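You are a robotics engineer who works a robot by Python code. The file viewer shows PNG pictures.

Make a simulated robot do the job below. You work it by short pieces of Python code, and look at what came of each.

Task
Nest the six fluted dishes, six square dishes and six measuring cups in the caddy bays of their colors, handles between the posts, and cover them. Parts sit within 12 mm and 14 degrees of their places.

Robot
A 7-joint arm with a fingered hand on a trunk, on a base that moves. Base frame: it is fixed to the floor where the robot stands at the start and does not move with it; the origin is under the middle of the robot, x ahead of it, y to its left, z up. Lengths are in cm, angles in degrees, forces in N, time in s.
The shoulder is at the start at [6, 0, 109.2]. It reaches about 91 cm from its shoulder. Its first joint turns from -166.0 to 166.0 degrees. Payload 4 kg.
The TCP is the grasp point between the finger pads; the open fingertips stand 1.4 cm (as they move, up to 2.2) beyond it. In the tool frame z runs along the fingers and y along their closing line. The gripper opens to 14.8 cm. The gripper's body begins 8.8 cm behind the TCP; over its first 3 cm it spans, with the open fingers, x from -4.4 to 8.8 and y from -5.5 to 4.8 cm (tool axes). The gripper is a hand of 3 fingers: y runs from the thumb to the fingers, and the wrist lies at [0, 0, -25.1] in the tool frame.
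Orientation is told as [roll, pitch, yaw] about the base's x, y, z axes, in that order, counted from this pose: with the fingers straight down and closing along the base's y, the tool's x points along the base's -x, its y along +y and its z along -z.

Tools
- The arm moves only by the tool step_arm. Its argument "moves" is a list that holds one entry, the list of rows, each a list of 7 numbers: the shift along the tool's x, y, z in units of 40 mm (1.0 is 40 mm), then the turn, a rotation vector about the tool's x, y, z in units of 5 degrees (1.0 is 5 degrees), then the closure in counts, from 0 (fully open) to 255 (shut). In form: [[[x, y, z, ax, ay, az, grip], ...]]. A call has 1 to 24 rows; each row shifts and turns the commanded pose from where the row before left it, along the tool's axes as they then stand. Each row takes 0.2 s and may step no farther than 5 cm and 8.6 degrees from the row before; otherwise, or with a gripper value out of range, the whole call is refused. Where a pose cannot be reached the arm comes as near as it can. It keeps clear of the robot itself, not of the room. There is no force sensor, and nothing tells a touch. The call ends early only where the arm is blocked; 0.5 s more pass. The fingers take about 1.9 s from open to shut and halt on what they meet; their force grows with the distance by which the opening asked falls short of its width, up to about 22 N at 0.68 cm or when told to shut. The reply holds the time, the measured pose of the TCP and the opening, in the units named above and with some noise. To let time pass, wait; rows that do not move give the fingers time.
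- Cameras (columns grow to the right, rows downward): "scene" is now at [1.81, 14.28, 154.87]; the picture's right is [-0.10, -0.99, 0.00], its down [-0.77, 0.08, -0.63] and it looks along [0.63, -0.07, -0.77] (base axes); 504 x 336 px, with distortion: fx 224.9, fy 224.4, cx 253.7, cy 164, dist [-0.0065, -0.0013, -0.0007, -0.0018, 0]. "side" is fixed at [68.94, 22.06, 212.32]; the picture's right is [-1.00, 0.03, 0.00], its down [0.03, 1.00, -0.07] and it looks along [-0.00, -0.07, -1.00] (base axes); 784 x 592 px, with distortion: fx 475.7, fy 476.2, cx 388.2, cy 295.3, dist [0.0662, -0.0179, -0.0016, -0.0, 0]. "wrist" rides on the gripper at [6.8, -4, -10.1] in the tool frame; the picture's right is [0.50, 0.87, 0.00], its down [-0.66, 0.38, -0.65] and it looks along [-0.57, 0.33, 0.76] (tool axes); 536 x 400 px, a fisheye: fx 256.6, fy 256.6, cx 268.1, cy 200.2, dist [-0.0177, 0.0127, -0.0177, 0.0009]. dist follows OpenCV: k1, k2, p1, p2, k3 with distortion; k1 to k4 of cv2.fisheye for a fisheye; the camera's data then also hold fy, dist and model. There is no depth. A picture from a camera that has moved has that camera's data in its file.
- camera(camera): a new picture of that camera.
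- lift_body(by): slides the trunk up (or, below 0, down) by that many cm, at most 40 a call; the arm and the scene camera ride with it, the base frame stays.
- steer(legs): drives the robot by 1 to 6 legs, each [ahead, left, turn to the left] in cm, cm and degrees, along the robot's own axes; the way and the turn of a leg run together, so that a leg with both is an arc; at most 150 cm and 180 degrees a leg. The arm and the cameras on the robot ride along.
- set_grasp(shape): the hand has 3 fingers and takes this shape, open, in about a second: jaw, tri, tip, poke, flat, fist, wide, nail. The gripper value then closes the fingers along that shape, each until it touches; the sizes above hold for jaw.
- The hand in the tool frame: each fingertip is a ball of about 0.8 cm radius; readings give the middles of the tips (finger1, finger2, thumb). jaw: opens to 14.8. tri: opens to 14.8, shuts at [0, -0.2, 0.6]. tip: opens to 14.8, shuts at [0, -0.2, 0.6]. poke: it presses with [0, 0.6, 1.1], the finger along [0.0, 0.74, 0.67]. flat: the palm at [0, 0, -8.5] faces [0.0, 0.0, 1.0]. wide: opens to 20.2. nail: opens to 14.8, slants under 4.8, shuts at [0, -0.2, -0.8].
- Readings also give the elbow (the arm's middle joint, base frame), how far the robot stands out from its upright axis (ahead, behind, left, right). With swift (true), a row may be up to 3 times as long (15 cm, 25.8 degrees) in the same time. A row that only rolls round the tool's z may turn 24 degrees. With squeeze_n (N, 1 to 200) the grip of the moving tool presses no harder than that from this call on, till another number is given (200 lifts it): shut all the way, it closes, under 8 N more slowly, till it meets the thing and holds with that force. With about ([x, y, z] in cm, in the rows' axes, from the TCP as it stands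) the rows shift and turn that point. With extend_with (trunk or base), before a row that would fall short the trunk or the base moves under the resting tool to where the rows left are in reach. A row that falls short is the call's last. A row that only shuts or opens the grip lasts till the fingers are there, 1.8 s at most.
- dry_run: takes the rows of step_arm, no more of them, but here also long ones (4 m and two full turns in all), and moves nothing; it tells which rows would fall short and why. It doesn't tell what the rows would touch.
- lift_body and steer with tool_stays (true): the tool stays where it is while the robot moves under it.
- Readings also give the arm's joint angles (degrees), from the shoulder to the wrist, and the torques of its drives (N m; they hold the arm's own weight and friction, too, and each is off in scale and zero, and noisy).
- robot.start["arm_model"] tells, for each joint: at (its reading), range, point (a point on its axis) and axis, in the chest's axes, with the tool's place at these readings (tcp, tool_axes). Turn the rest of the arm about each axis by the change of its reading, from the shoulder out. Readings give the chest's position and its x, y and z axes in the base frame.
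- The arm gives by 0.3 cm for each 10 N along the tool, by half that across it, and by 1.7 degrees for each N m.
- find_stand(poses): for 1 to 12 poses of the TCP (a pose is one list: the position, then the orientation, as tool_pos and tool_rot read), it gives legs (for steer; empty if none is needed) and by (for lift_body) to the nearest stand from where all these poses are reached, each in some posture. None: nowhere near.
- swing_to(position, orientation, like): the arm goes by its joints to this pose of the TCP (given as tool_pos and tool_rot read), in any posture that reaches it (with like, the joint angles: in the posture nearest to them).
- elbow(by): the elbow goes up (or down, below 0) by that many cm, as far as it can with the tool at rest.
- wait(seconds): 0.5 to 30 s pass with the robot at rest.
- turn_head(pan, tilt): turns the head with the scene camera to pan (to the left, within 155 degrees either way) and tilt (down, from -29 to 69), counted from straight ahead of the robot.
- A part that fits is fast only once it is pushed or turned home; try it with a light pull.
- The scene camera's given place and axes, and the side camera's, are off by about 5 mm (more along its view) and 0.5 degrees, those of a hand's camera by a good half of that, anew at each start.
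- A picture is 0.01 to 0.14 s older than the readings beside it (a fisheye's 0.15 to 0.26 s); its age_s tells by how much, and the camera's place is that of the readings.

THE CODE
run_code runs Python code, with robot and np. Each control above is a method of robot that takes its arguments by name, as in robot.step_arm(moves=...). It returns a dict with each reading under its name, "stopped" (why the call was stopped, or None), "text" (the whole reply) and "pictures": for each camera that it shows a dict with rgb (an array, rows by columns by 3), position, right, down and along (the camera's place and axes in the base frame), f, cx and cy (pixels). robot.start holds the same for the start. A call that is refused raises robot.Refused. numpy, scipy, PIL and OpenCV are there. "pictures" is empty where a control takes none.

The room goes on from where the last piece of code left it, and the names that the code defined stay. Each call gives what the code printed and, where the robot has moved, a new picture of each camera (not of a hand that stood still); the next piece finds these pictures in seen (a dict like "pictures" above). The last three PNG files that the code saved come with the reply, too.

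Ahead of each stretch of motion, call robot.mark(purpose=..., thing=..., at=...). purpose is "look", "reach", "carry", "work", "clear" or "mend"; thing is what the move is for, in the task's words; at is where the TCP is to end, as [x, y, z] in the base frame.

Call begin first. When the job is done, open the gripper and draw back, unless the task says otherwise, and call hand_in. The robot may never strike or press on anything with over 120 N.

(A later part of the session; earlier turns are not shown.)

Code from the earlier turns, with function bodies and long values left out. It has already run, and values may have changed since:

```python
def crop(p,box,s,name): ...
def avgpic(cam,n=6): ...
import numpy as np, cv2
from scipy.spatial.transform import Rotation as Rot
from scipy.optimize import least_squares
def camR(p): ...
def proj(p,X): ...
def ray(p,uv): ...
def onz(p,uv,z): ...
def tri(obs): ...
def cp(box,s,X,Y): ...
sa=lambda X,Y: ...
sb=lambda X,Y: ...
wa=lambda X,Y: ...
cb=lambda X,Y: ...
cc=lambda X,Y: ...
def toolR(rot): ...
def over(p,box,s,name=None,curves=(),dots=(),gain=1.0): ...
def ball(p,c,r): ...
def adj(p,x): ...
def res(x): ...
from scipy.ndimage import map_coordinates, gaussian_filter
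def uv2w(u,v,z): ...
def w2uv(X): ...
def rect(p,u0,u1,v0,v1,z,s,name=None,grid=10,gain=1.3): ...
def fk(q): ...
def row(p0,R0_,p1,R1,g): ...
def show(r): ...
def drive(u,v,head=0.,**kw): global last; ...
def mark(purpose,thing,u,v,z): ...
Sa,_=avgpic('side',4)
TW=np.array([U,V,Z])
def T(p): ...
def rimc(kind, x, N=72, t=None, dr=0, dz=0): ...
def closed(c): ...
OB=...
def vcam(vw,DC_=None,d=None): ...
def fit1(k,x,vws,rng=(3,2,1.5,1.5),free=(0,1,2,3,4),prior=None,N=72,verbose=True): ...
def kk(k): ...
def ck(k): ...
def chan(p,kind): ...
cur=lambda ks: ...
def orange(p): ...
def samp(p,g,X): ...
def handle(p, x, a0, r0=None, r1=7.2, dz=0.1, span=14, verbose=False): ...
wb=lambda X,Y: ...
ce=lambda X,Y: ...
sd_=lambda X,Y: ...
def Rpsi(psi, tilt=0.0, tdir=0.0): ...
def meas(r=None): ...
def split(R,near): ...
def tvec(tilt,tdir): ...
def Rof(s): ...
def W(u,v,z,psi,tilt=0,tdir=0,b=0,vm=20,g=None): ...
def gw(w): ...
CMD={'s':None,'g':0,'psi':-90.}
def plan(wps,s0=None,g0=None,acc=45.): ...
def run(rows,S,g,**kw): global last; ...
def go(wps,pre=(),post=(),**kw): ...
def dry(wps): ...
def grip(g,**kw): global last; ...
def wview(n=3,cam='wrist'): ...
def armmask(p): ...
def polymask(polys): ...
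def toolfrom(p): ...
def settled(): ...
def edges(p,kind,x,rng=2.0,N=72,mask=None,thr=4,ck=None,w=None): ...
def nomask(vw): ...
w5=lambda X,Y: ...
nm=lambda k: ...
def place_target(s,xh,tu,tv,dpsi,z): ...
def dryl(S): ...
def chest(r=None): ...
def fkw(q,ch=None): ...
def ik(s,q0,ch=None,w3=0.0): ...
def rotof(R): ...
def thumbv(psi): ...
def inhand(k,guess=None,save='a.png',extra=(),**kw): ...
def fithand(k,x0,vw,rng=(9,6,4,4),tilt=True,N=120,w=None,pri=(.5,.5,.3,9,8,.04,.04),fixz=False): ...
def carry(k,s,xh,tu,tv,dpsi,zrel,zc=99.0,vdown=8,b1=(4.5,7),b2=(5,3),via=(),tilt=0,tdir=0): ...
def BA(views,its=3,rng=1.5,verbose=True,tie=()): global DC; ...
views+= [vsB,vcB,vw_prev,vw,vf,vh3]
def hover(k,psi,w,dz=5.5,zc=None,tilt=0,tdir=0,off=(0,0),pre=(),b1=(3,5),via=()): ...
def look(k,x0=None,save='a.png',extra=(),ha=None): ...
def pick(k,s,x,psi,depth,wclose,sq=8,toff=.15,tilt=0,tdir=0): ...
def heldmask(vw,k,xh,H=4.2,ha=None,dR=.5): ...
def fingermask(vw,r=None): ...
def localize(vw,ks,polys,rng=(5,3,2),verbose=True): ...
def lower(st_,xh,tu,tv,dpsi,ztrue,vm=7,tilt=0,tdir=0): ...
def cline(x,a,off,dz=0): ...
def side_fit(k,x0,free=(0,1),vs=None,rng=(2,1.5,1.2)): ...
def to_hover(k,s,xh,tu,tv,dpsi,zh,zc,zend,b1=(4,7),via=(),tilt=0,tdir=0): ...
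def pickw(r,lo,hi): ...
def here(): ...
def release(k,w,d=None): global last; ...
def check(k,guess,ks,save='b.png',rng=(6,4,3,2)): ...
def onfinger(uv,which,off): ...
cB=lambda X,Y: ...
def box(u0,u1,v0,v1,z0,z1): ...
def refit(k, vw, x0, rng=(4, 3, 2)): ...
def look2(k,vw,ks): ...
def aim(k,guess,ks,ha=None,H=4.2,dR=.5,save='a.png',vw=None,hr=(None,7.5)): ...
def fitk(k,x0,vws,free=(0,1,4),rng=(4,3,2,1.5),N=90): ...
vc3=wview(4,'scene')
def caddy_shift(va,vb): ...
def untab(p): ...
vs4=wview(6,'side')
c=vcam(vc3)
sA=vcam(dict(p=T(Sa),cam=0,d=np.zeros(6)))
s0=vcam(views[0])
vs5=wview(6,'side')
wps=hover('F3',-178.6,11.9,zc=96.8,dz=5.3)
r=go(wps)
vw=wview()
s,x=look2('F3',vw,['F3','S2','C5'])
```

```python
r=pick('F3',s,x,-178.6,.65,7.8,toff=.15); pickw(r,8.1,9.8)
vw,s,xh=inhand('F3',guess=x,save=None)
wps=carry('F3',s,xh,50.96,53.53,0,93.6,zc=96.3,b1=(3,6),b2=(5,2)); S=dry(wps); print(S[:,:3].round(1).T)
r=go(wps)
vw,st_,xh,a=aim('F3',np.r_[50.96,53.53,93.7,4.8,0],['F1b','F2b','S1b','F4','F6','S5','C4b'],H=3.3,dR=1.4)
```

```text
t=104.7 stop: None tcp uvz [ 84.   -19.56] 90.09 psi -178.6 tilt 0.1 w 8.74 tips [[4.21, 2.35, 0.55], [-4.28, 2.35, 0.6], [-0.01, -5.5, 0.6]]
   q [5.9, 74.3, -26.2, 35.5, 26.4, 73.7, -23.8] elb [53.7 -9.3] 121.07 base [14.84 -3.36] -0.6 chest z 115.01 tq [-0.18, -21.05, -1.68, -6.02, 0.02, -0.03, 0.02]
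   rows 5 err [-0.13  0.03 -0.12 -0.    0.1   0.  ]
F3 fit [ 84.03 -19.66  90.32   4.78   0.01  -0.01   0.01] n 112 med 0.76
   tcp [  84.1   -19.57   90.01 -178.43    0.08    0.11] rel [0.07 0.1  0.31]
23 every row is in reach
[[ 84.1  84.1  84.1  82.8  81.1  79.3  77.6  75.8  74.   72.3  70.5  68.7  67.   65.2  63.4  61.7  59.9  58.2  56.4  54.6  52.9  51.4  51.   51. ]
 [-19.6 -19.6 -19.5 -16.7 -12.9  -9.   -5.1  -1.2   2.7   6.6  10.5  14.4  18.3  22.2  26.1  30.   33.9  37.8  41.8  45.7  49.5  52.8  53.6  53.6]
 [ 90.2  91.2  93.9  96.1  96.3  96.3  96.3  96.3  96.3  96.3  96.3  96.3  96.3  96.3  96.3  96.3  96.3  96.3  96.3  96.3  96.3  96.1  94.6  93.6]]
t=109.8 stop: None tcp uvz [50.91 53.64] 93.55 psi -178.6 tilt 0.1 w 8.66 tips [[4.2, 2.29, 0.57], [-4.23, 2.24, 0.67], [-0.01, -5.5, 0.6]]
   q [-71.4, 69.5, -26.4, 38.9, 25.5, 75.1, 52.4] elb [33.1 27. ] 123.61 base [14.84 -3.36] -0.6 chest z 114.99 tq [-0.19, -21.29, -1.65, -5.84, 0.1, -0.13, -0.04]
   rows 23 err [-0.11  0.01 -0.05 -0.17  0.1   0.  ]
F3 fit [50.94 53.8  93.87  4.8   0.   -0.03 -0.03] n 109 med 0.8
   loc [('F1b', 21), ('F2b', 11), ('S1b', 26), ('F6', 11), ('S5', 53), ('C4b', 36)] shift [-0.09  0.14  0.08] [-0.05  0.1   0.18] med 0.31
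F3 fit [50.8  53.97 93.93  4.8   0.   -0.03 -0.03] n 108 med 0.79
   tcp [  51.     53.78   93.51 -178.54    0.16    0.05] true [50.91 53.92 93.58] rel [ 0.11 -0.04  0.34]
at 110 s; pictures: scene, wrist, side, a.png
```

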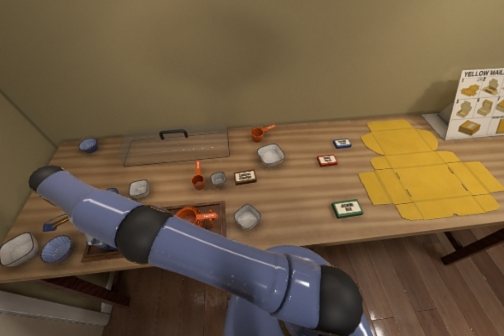

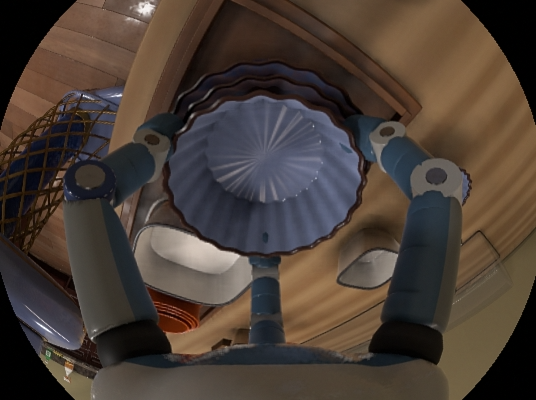

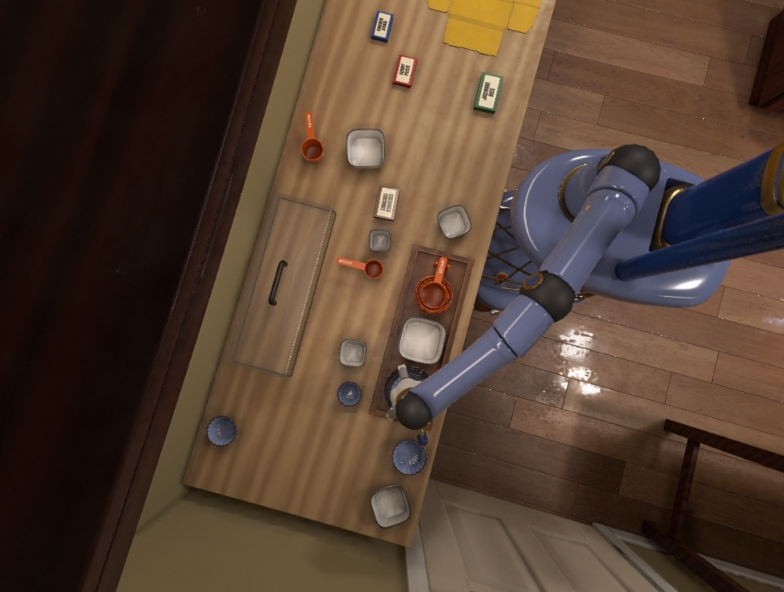

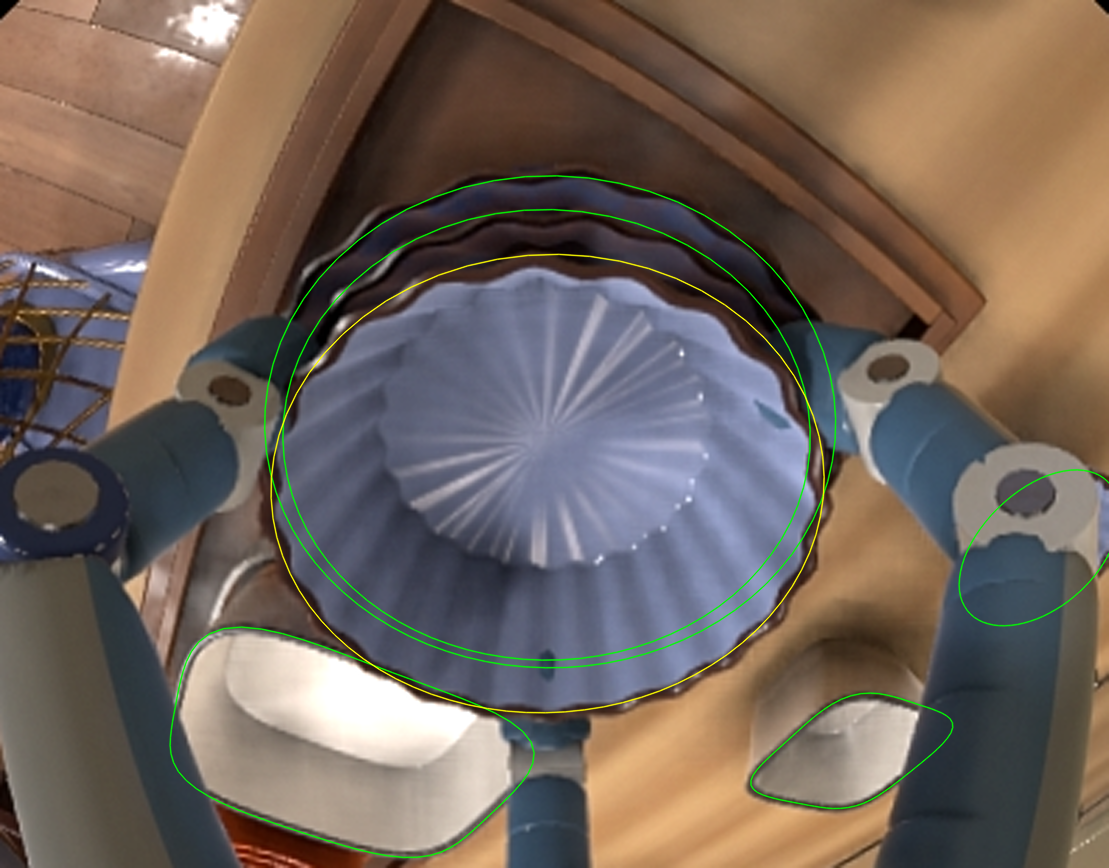

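```python
def inedges(p,kind,x,rng,N=120,mask=None):
    t=np.linspace(0,2*np.pi,N,endpoint=False); uv=proj(p,rimc(kind,x,t=t)); d=proj(p,rimc(kind,x,t=t+.01))-uv; d/=np.linalg.norm(d,axis=1)[:,None]
    n=np.stack([d[:,1],-d[:,0]],-1); sg=np.sign(np.sum((proj(p,rimc(kind,x,t=t,dr=.1))-uv)*n,1)); n=n*sg[:,None]
    key='_lg'+kind
    if key not in p: p[key]=cv2.GaussianBlur(np.log(p['rgbf'][...,2]+12 if kind=='F' else p['rgbf'].mean(2)+12),(0,0),.7)
    g=p[key]; s=np.arange(-rng-1.5,rng+1.51,.25); P=uv[:,None]+n[:,None]*s[None,:,None]
    pr=map_coordinates(g,[P[...,1],P[...,0]],order=1,mode='nearest'); gr=pr[:,:-12]-pr[:,12:]
    sc=gr*np.exp(pr[:,:-12]-pr.max(1,keepdims=True)); j=sc.argmax(1); ii=np.arange(N)
    ok=(j>0)&(j<sc.shape[1]-1)&(gr[ii,j]>.22)&(uv>3).all(1)&(uv[:,0]<532)&(uv[:,1]<396)
    if mask is not None: ok&=mask(uv)
    return t[ok],(uv+n*s[6:-6][j][:,None])[ok],n[ok]
def fitin(k,x0,vw,free=(0,1,2,4,5,6),rng=(10,7,5,5),pri=(.5,.5,.3,1,8,.04,.04)):
    kind=k[0]; x=np.r_[x0[:5],(x0[5:7] if len(x0)>5 else (0,0))].astype(float); xi=x.copy(); c=vcam(vw); free=[f for f in free if f!=4 or kind=='S']
    for rg in rng:
        t,e,n=inedges(c,kind,x,rg,mask=vw.get('mask'))
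        def f(y):
            xx=x.copy(); xx[free]=y; return np.r_[np.sum((proj(c,rimc(kind,xx,t=t))-e)*n,1),(xx-xi)[free]/np.array(pri)[free]]
        s_=least_squares(f,x[free],loss='cauchy',f_scale=2.5 if kind=='F' else 1.); x[free]=s_.x
    print(k,'inner fit',x.round(2),'n',len(t),'med',np.median(np.abs(s_.fun)).round(2)); return x
xi=fitin('F3',np.r_[xh[:2],93.75,4.66,0],vw)
r=release('F3',10.7,d=[.08,-.28,-.05])
vw=wview(); localize(vw,['F1b','S1b','F6','S5','C4b'],fingermask(vw)); x=fitin('F3',np.r_[50.96,53.53,91.65,4.66,0],vw,rng=(7,5,4))
over(vcam(vw),(118,20,418,290),3,'b.png',[(closed(rimc('F',x)),(255,255,0))],gain=1.3)
```

```text
F3 inner fit [50.76 53.81 93.89  4.66  0.   -0.   -0.  ] n 119 med 0.78
t=111.3 stop: None tcp uvz [51.02 53.47] 93.5 psi -178.6 tilt 0.1 w 10.65 tips [[5.33, 3.01, 0.65], [-5.39, 3.12, 0.6], [-0.03, -6.18, 0.5]]
   q [-71.5, 69.1, -26.3, 39.9, 25.5, 74.6, 52.0] elb [33.2 26.3] 123.98 base [14.84 -3.36] -0.6 chest z 114.99 tq [-0.13, -20.73, -1.69, -6.07, 0.04, -0.06, 0.01]
   rows 2 err [-0.08  0.13 -0.05 -0.17  0.1   0.  ]
   loc [('F1b', 54), ('S1b', 37), ('S5', 53), ('C4b', 36)] shift [-0.06  0.17 -0.01] [-0.19  0.09  0.23] med 0.46
F3 inner fit [51.21 53.45 91.68  4.66  0.   -0.    0.  ] n 119 med 0.75
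at 111 s; pictures: scene, wrist, side, b.png
```

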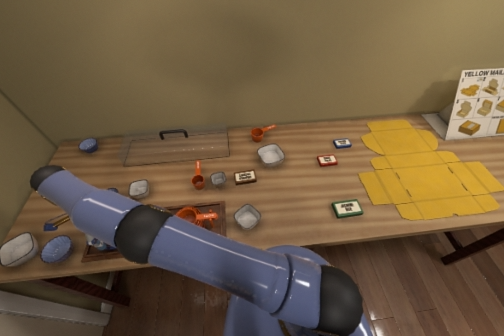

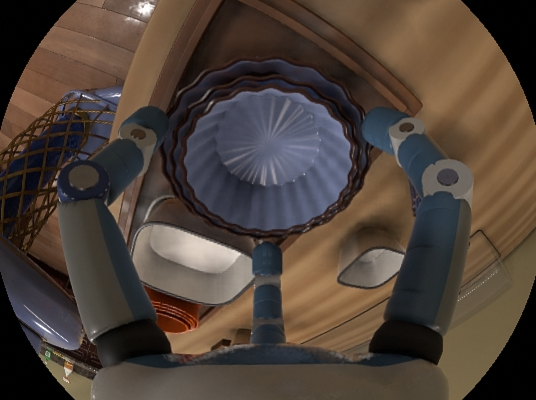

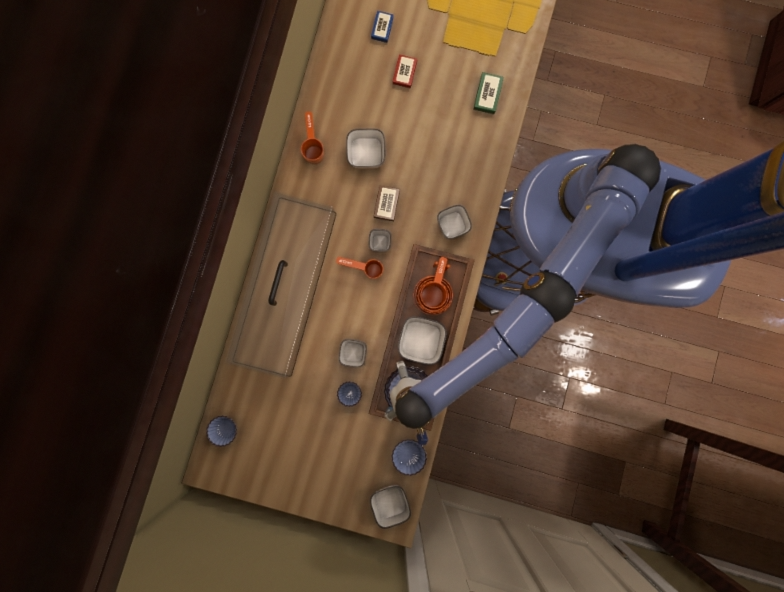

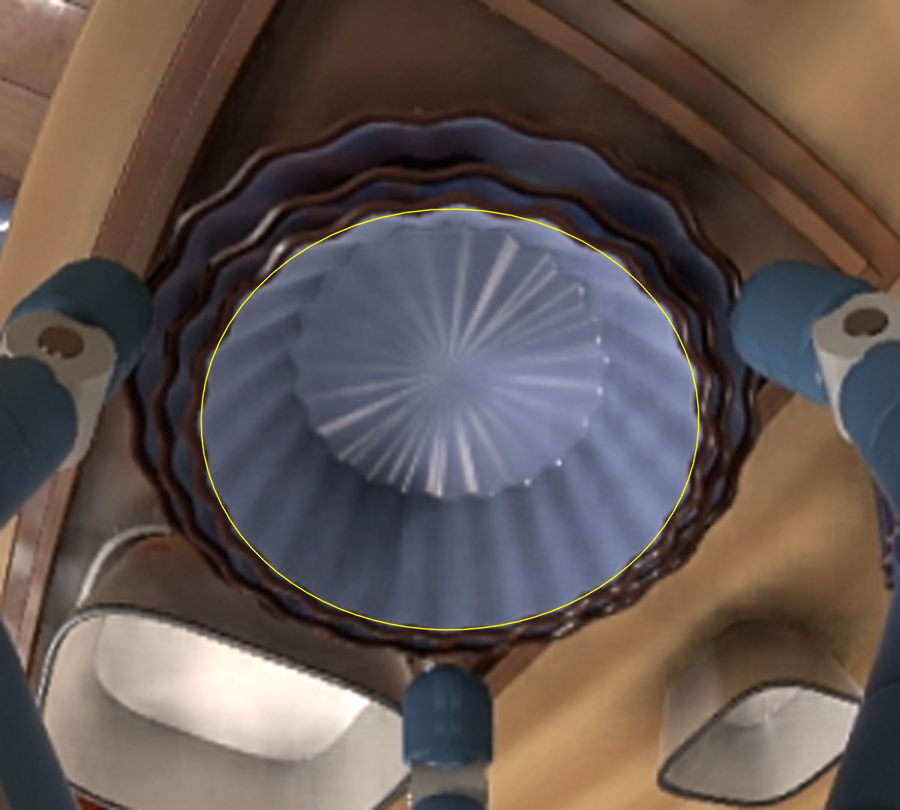

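```python
OB['F3b']=np.r_[x[:2],91.62,4.8,0]
psi=-163.2
wps=hover('S2',psi,13.3,zc=96.6,dz=5.5,b1=(2,4),off=-.55*thumbv(psi)); S=dry(wps); r=go(wps)
vw=wview(); s,x=look2('S2',vw,['S2','C5','S6','C6'])
xi=fitin('S2',np.r_[x[:3],x[3]-.12,x[4]],vw,free=(0,1,3,4))
over(vcam(vw),(0,0,536,400),2.2,'a.png',cur(['S6','C5'])+[(closed(rimc('S',xi)),(255,255,0))],gain=1.4)
vs6=wview(6,'side'); cc_,mp2=caddy_shift(vs5,vs6); print(cc_,[(mp2(51.1,v)-[51.1,v]).round(2) for v in (21.6,54.2)])
```

```text
18 every row is in reach
t=115.5 stop: None tcp uvz [78.5 -3.8] 95.63 psi -163.1 tilt 0.2 w 13.28 tips [[6.41, 3.65, 0.56], [-6.49, 3.7, 0.54], [0.04, -7.41, 0.62]]
   q [-14.8, 51.7, -25.3, 71.8, 22.7, 61.2, -30.4] elb [49.   1.8] 133.28 base [14.84 -3.36] -0.6 chest z 115.01 tq [-0.49, -18.3, -2.22, -5.55, -0.02, -0.09, 0.04]
   rows 18 err [ 0.12 -0.19 -0.1   0.1   0.15 -0.16]
   loc [('S2', 90), ('C5', 37)] shift [-0.06  0.1  -0.12] [-0.03  0.2   0.02] med 0.43
S2 refit [77.81 -3.75 90.3   4.9  16.93]
   true tcp [  78.39   -3.6    95.52 -163.32    0.17   -0.06]
S2 inner fit [77.74 -3.71 90.3   4.74 16.53  0.    0.  ] n 120 med 0.02
0.988769649774366 [array([-0.,  0.]), array([-0.01,  0.  ])]
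at 115 s; pictures: scene, wrist, side, a.png
```

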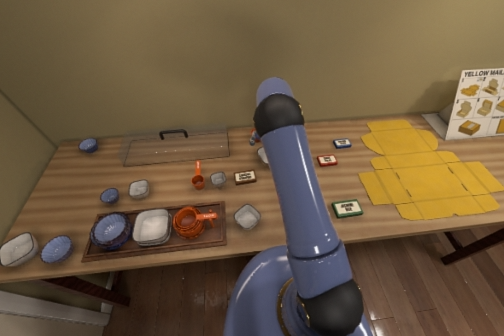

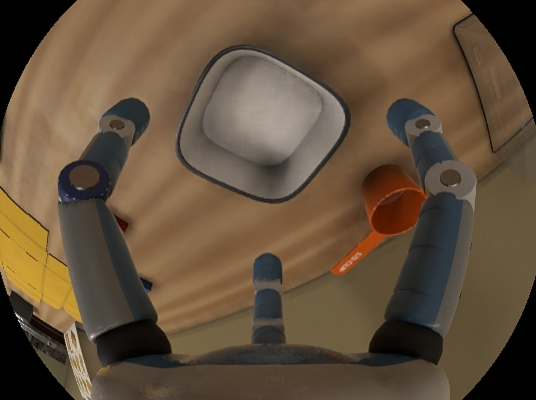

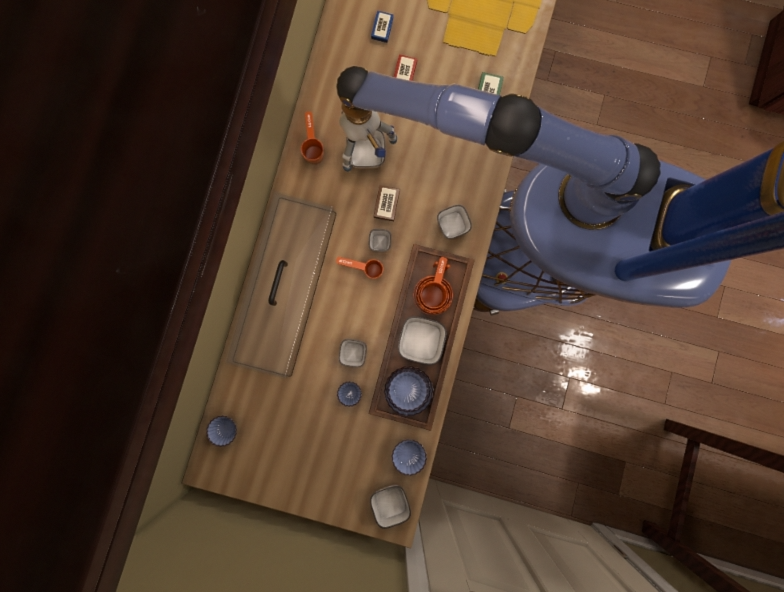

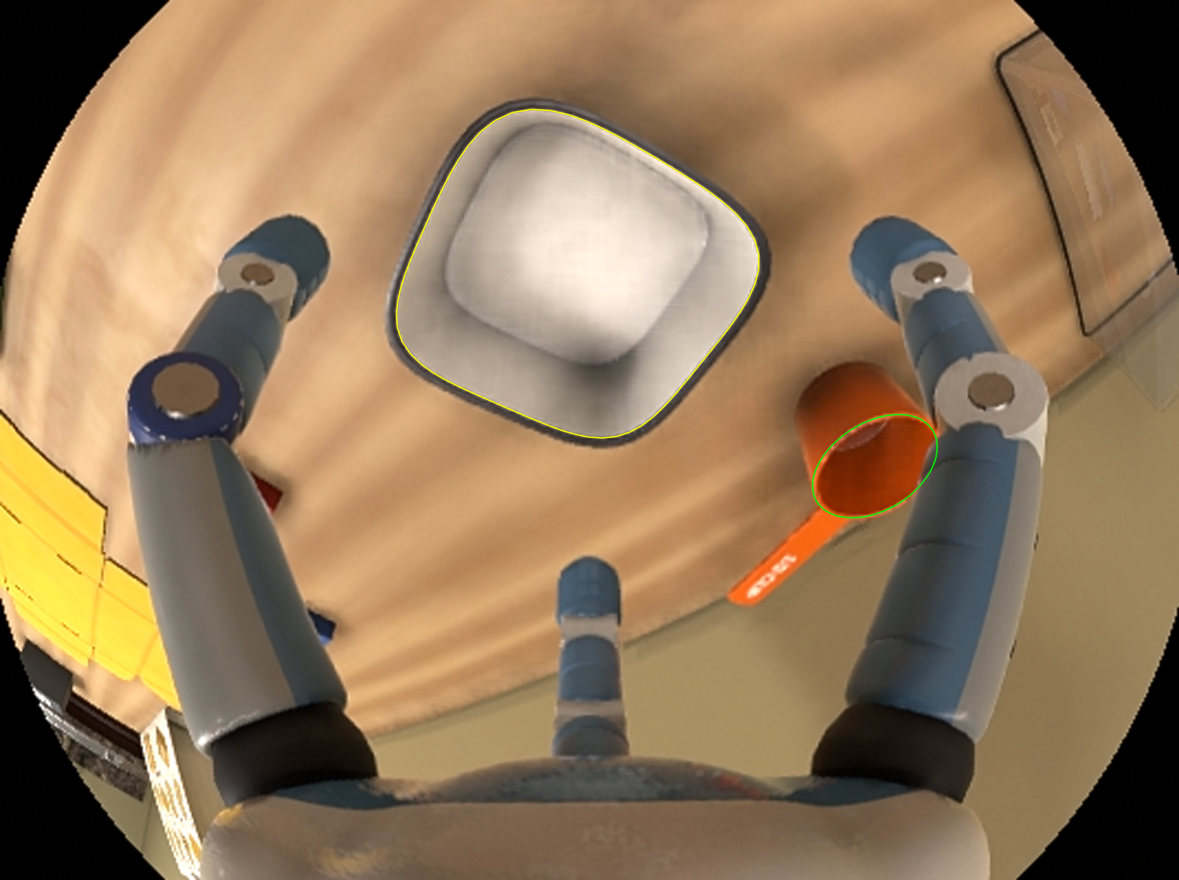

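```python
def inhand2(k,g,save=None):
    vw=wview(); s=settled(); x=fitin(k,g,vw)
    print('   tcp',s.round(2),'rel',np.r_[Rot.from_euler('z',-s[3],degrees=True).apply(x[:3]-s[:3])].round(2))
    if save: over(vcam(vw),(68,0,468,330),2.5,save,[(closed(rimc(k[0],x)),(255,255,0))],gain=1.3)
    return vw,s,x
def aim2(k,guess,ks,H=3.4,dR=1.0,save='a.png'):
    vw=wview(); s=settled(); xh=fitin(k,guess,vw); xo=xh.copy(); xo[3]+=.25
    localize(vw,ks,fingermask(vw)+heldmask(vw,k,xo,H,None,dR)); xh=fitin(k,xh,vw)
    st_=s.copy(); st_[:3]+=camR(vw['p']).T@vw['d'][:3]
    print('   tcp',s.round(2),'true',st_[:3].round(2),'rel',Rot.from_euler('z',-s[3],degrees=True).apply(xh[:3]-st_[:3]).round(2))
    if save: over(vcam(vw),(70,0,466,310),2.6,save,cur(ks)+[(closed(rimc(k[0],xh)),(255,255,0))],gain=1.4)
    return vw,st_,xh
r=pick('S2',s,xi,-180+xi[4],.65,9.0,toff=.55); pickw(r,9.4,11.4)
vw,s,xh=inhand2('S2',xi)
wps=carry('S2',s,xh,50.93,40.56,1.0-xh[4],93.4,zc=96.9,b1=(3,6),b2=(2.5,2)); S=dry(wps); print(S[:,:3].round(1).T)
r=go(wps)
vw,st_,xh=aim2('S2',np.r_[50.93,40.56,93.5,xi[3],1],['S1b','F1b','F6','S5','C4b','C1b','C6','S6'])
```

```text
t=117.8 stop: None tcp uvz [78.12 -3.62] 90.32 psi -163.1 tilt 0.2 w 10.19 tips [[4.88, 2.74, 0.68], [-4.95, 2.75, 0.64], [0.04, -6.2, 0.52]]
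   q [-15.2, 55.9, -25.1, 73.8, 25.4, 55.6, -32.1] elb [50.4  2.2] 130.99 base [14.84 -3.36] -0.6 chest z 114.87 tq [0.02, -18.21, -2.34, -5.59, 0.0, 0.06, 0.03]
   rows 5 err [-0.15 -0.03 -0.04  0.37  0.15 -0.16]
S2 inner fit [77.83 -3.94 90.44  4.74 16.84  0.    0.  ] n 120 med 0.22
   tcp [  78.27   -3.68   90.42 -163.31    0.08   -0.07] rel [0.49 0.12 0.02]
17 every row is in reach
[[78.3 78.3 78.3 76.9 74.8 72.6 70.4 68.2 66.  63.8 61.7 59.5 57.3 55.1 52.9 51.4 51.4 51.4]
 [-3.6 -3.6 -3.6 -1.4  2.1  5.7  9.4 13.  16.6 20.2 23.8 27.4 31.  34.6 38.2 40.7 40.7 40.7]
 [90.4 91.4 94.  96.5 96.9 96.9 96.9 96.9 96.9 96.9 96.9 96.9 96.9 96.9 96.9 96.1 94.4 93.4]]
t=121.7 stop: None tcp uvz [51.4  40.78] 93.35 psi -179.1 tilt 0.1 w 10.08 tips [[4.88, 2.74, 0.68], [-4.95, 2.75, 0.64], [0.04, -6.2, 0.52]]
   q [-73.4, 48.2, -26.6, 84.3, 24.7, 53.3, 37.9] elb [30.8 21.8] 135.01 base [14.84 -3.36] -0.6 chest z 115.04 tq [-0.03, -17.62, -2.18, -5.35, 0.08, -0.12, -0.03]
   rows 17 err [-0.02  0.09 -0.05  0.05  0.1   0.1 ]
S2 inner fit [50.94 40.66 93.44  4.74  0.98  0.01  0.  ] n 109 med 0.2
   loc [('S1b', 19), ('F1b', 14), ('S5', 54), ('C4b', 76), ('C1b', 61), ('C6', 83), ('S6', 47)] shift [-0.32  0.05 -0.18] [-0.01 -0.34  0.27] med 0.42
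S2 inner fit [50.68 40.74 93.26  4.74  1.4   0.01  0.  ] n 109 med 0.06
   tcp [  51.46   40.81   93.43 -179.18    0.15    0.1 ] true [51.14 40.85 93.25] rel [0.47 0.1  0.01]
at 122 s; pictures: scene, wrist, side, a.png
```

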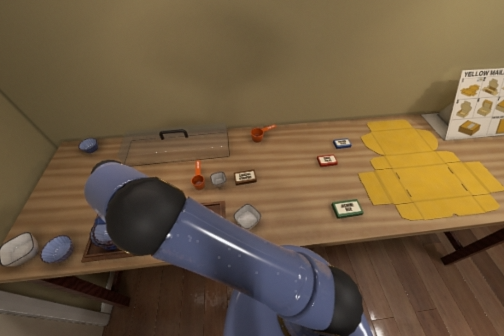

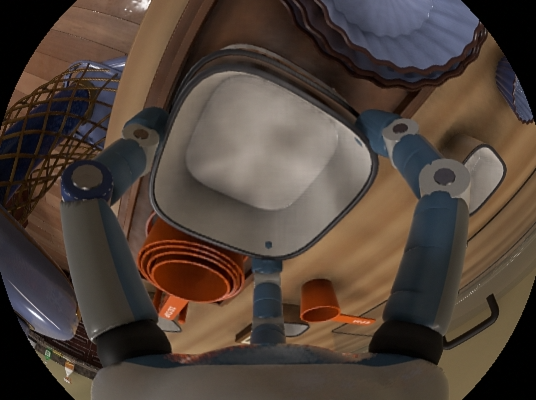

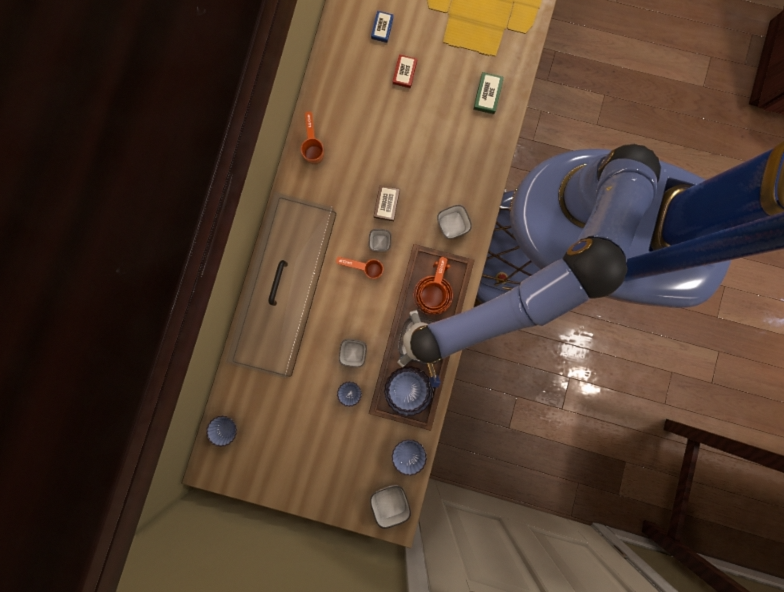

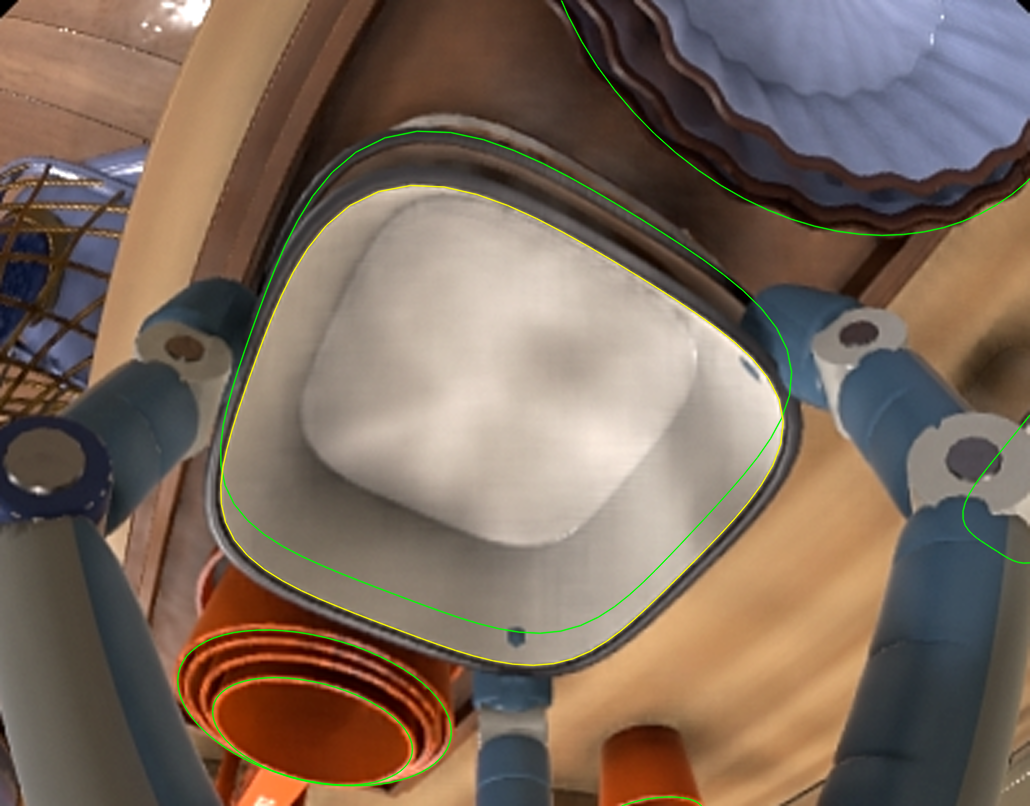

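```python
r=release('S2',11.8,d=[.2,-.15,.05])
vw=wview(); localize(vw,['F1b','S5','C4b','C1b','C6','S6'],fingermask(vw)); x=fitin('S2',np.r_[50.93,40.56,91.5,4.74,1],vw,rng=(7,5,4)); OB['S2b']=np.r_[x[:3],4.94,x[4]]
over(vcam(vw),(118,20,418,290),3,'b.png',[(closed(rimc('S',x)),(255,255,0))],gain=1.3)
for th in (10,11,12):
    tv=tvec(th,3); dryl([(51.4,40.6,97,-179),(91.0,.25,96,-117,*tv),(91.0,.25,90.2,-117,*tv)])
```

```text
t=123.2 stop: None tcp uvz [51.45 40.59] 93.46 psi -179.1 tilt 0.1 w 11.73 tips [[5.81, 3.33, 0.64], [-5.82, 3.31, 0.64], [0.02, -6.7, 0.58]]
   q [-73.1, 48.0, -26.6, 84.5, 24.7, 53.3, 37.6] elb [30.5 21.7] 135.15 base [14.84 -3.36] -0.6 chest z 115.04 tq [-0.15, -16.73, -2.35, -5.39, 0.04, -0.05, 0.03]
   rows 2 err [-0.17  0.06  0.01  0.05  0.1   0.1 ]
   loc [('F1b', 6), ('S5', 52), ('C4b', 77), ('C1b', 50), ('C6', 86), ('S6', 47)] shift [-0.3   0.19 -0.04] [-0.05 -0.    0.15] med 0.24
S2 inner fit [50.46 40.71 91.51  4.74  1.33  0.    0.  ] n 120 med 0.07
every row is in reach
every row is in reach
every row is in reach
at 123 s; pictures: scene, wrist, side, b.png
```

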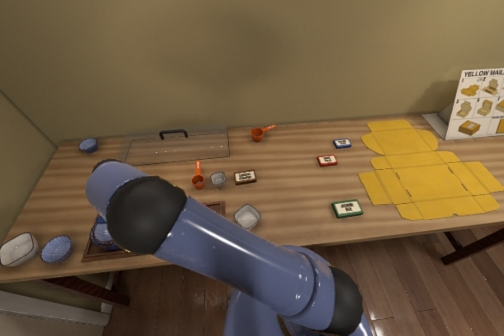

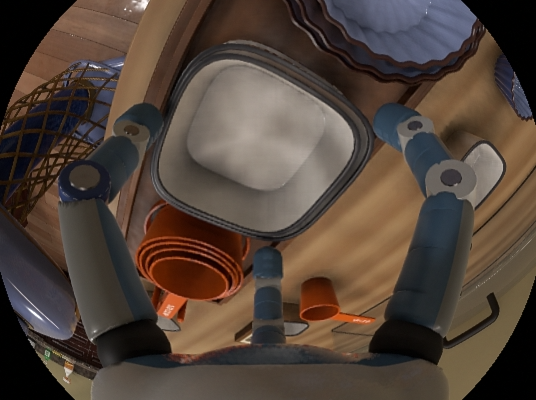

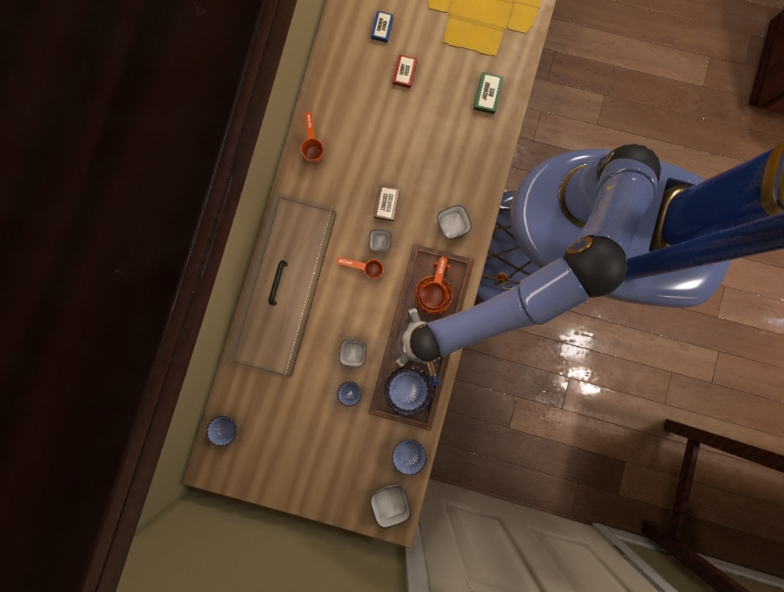

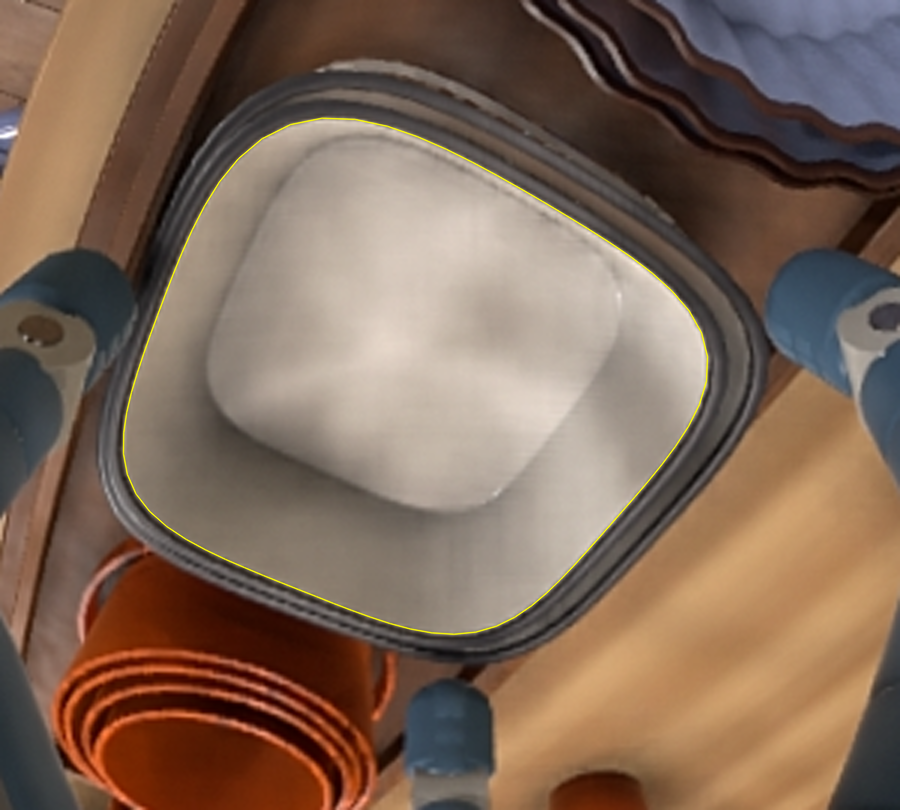

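```python
for th in (7,8,9,9.5):
    tv=tvec(th,3); dryl([(51.4,40.6,97,-179),(91.0,.25,95.3,-117,*tv),(91.0,.25,90.2,-117,*tv)])
tv=tvec(10,3); q,e=ik((91.0,.25,90.2,-117,*tv),np.array([-5,70,-20,30,20,70,-60.])); print(q.round(1),e)
```

```text
would fall short: row 2, 3 (row 2: the arm is stretched; short by 1.4 cm and 1.0 degrees; no clear posture reaches the last pose from here; it does with the base 10.0 cm ahead and 0.0 to the left; it does with the tool turned by [0.0, -15.0, 0.0] degrees about the base axes; with extend_with the robot looks for a place from which the rows are in reach)
would fall short: row 2 (row 2: the arm is stretched; short by 0.7 cm and 1.0 degrees; no clear posture reaches the last pose from here; it does with the base 10.0 cm ahead and 0.0 to the left; it does with the tool turned by [0.0, -15.0, 1.0] degrees about the base axes; with extend_with the robot looks for a place from which the rows are in reach)
every row is in reach
every row is in reach
[ -8.2  77.4 -18.5  27.4  19.4  66.6 -64.6] 0.00016683985229803966
at 123 s; pictures: scene, wrist, side
```

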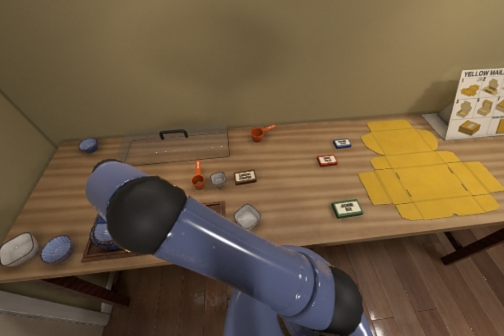

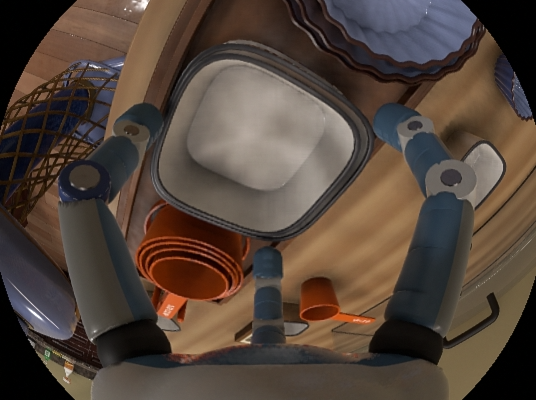

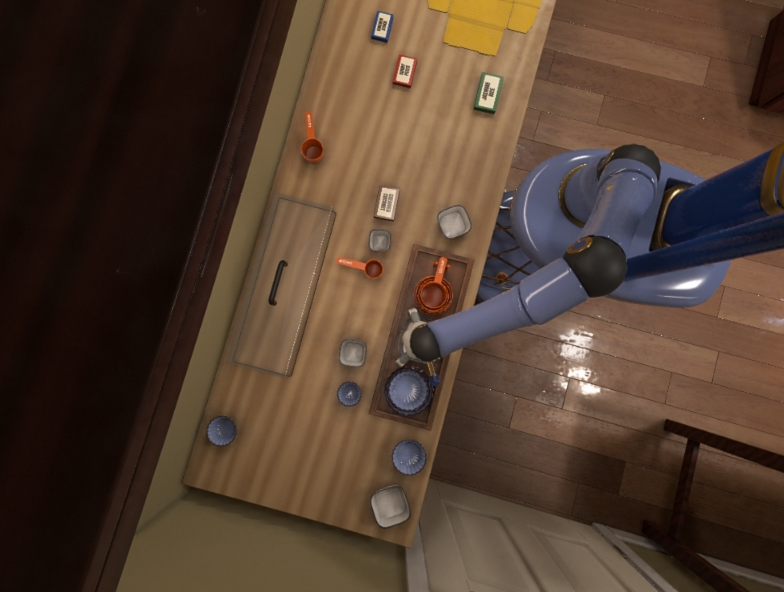

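```python
wps=hover('C5',-117,7.9,zc=97,dz=4.6,b1=(2,4),tilt=10,tdir=3,off=(-.1,0)); S=dry(wps); print(S.round(1).T); r=go(wps)
vw=wview(); s,x=look2('C5',vw,['C5']); a,w=handle(vcam(vw),x,-68.6,r1=7.5,dz=.1,verbose=True); print(a)
over(vcam(vw),(0,0,536,400),2.2,'a.png',[(closed(rimc('C',x)),(255,255,0))]+box(81.3,96.7,13.8,58.3,86.85,93.3),gain=1.4)
```

```text
16 every row is in reach
[[  51.6   51.6   52.6   55.5   58.5   61.5   64.6   67.6   70.6   73.7   76.7   79.8   82.8   85.8   88.7   90.6   90.9]
 [  40.6   40.6   39.6   36.6   33.5   30.4   27.3   24.2   21.1   17.9   14.8   11.7    8.6    5.5    2.5    0.6    0.2]
 [  93.4   94.5   96.6   97.    97.    97.    97.    97.    97.    97.    97.    97.    97.    97.    96.8   96.1   95.3]
 [-179.1 -179.1 -177.7 -173.  -168.3 -163.5 -158.7 -153.9 -149.1 -144.3 -139.5 -134.7 -129.9 -125.1 -120.5 -117.6 -117. ]
 [   0.     0.     0.     0.1    0.1    0.1    0.2    0.2    0.3    0.3    0.3    0.4    0.4    0.5    0.5    0.5    0.5]
 [   0.     0.    -0.2   -1.    -1.7   -2.5   -3.3   -4.1   -4.8   -5.6   -6.4   -7.1   -7.9   -8.7   -9.4   -9.9  -10. ]]
t=127.0 stop: None tcp uvz [90.7   0.48] 95.17 psi -116.7 tilt 10.0 w 7.93 tips [[4.15, 2.32, 0.61], [-4.15, 2.44, 0.6], [-0.08, -4.84, 0.54]]
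   q [-7.2, 72.1, -13.4, 28.8, 13.8, 69.9, -63.3] elb [54.1 -0.9] 122.09 base [14.84 -3.36] -0.6 chest z 115.29 tq [-0.38, -21.5, -0.79, -6.42, 0.02, -0.3, 0.03]
   rows 16 err [-0.23  0.23 -0.08 -0.11  0.28  0.01]
   loc [('C5', 75)] shift [-0.15 -0.19 -0.1 ] [-0.02  0.01  0.  ] med 0.22
C5 refit [90.94  0.24 90.78  2.79 -0.2 ]
   true tcp [  90.53    0.27   95.04 -117.04    0.74   -9.98]
[[ 3.49  4.06  4.64  5.21  5.78  6.35  6.93  7.5 ]
 [-0.11 -0.13 -0.01  0.11  0.32  0.35  0.48  0.82]
 [ 1.92  1.95  2.02  1.68  1.25  1.25  0.9   1.75]]
-66.40361037058838
at 127 s; pictures: scene, wrist, side, a.png
```

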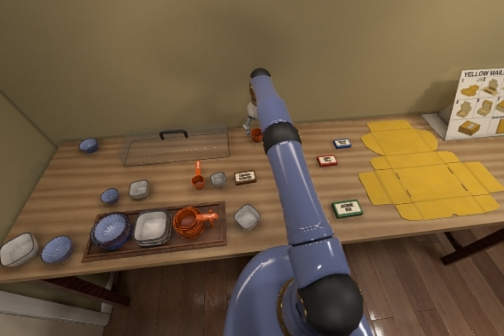

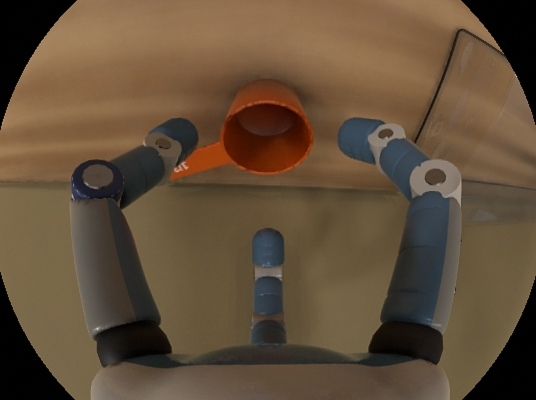

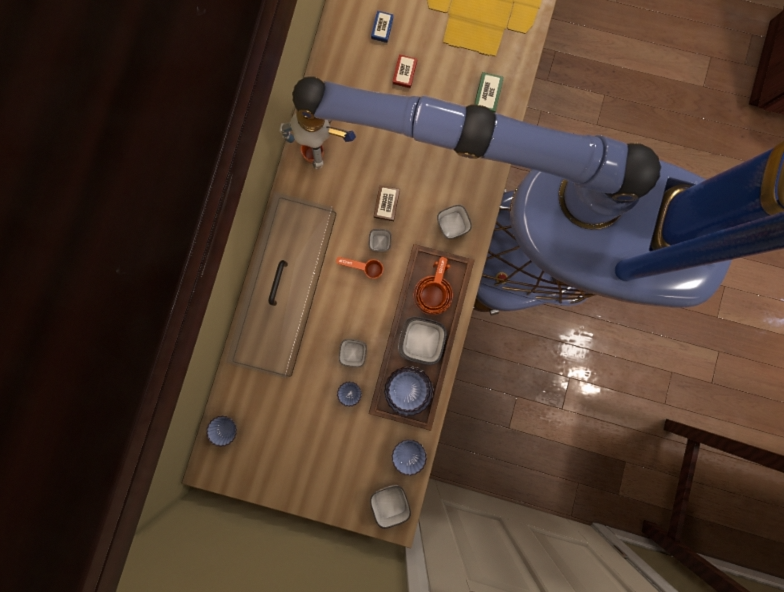

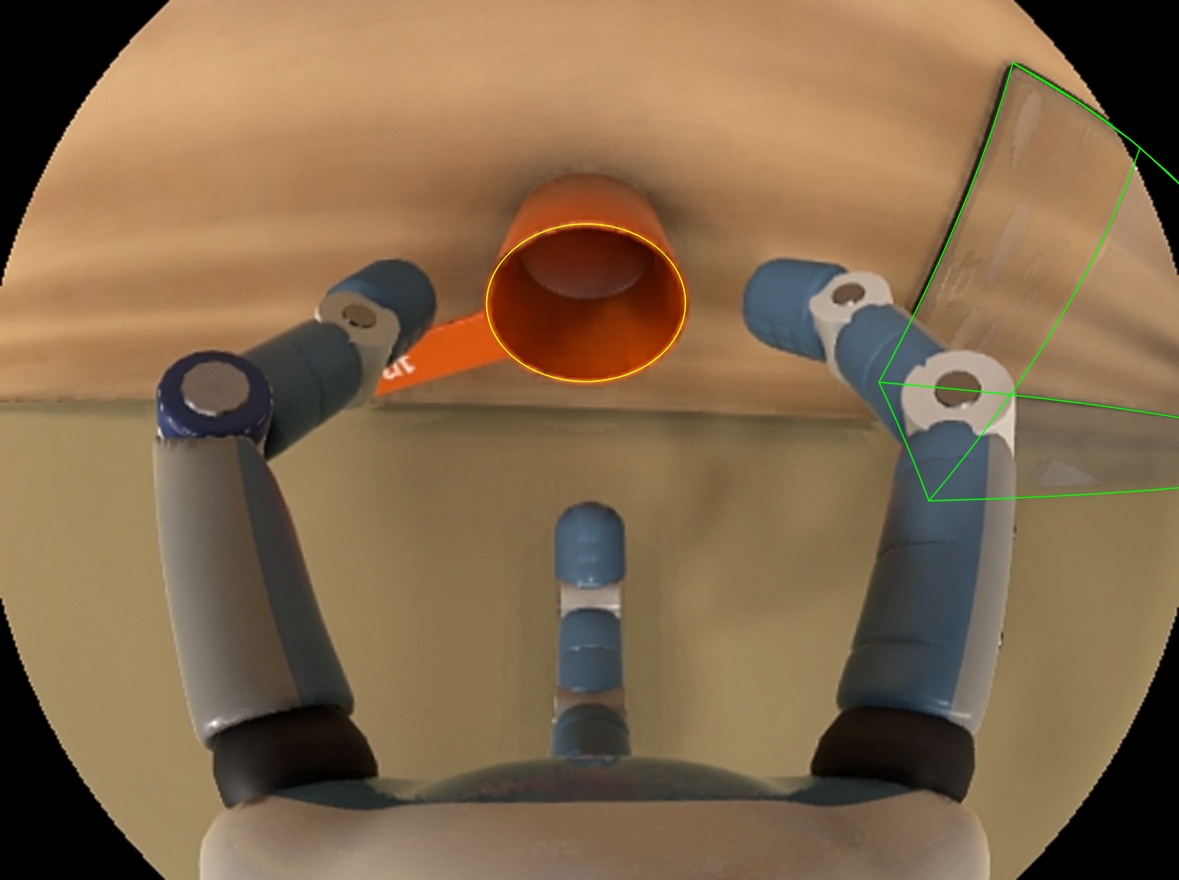

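```python
xp=x.copy(); xp[0]-=.1
r=pick('C5',s,xp,-117,1.05,4.0,toff=.1,tilt=10,tdir=3); pickw(r,4.6,6)
vw,s,xh=inhand('C5',guess=np.r_[x[:3],2.8,0],save='a.png'); a,w=handle(vcam(vw),xh,-68.6,r0=3.3,r1=7,dz=.12,verbose=True); print('handle',a,w)
t_,R_=toolfrom(vw['p']); print((t_+np.array(r['fingertips'])@R_.T).round(2))
```

```text
t=129.1 stop: None tcp uvz [91.12  0.32] 90.47 psi -116.7 tilt 10.0 w 5.3 tips [[2.95, 1.76, 0.49], [-2.87, 1.74, 0.44], [0.02, -3.3, 0.54]]
   q [-6.6, 77.9, -12.9, 25.3, 13.7, 67.5, -62.9] elb [54.3 -1. ] 118.75 base [14.84 -3.36] -0.6 chest z 115.28 tq [-0.1, -21.57, -0.53, -6.73, 0.02, -0.24, 0.0]
   rows 5 err [-0.1  -0.04  0.03 -0.11  0.28  0.01]
C5 fit [91.27  0.52 90.94  2.8   0.    0.   -0.  ] n 109 med 0.19
   tcp [  91.14    0.4    90.47 -117.08    0.82   -9.92] rel [-0.17  0.07  0.47]
[[ 3.3   3.83  4.36  4.89  5.41  5.94  6.47  7.  ]
 [-0.35 -0.36 -0.39 -0.44 -0.45 -0.46 -0.44 -0.41]
 [ 2.    1.98  1.98  2.02  2.    1.97  1.87  1.78]]
handle -73.52880877626083 1.9749999999999999
[[89.42  3.32 89.71]
 [94.51  0.64 90.61]
 [89.74 -2.52 89.63]]
at 129 s; pictures: scene, wrist, side, a.png
```

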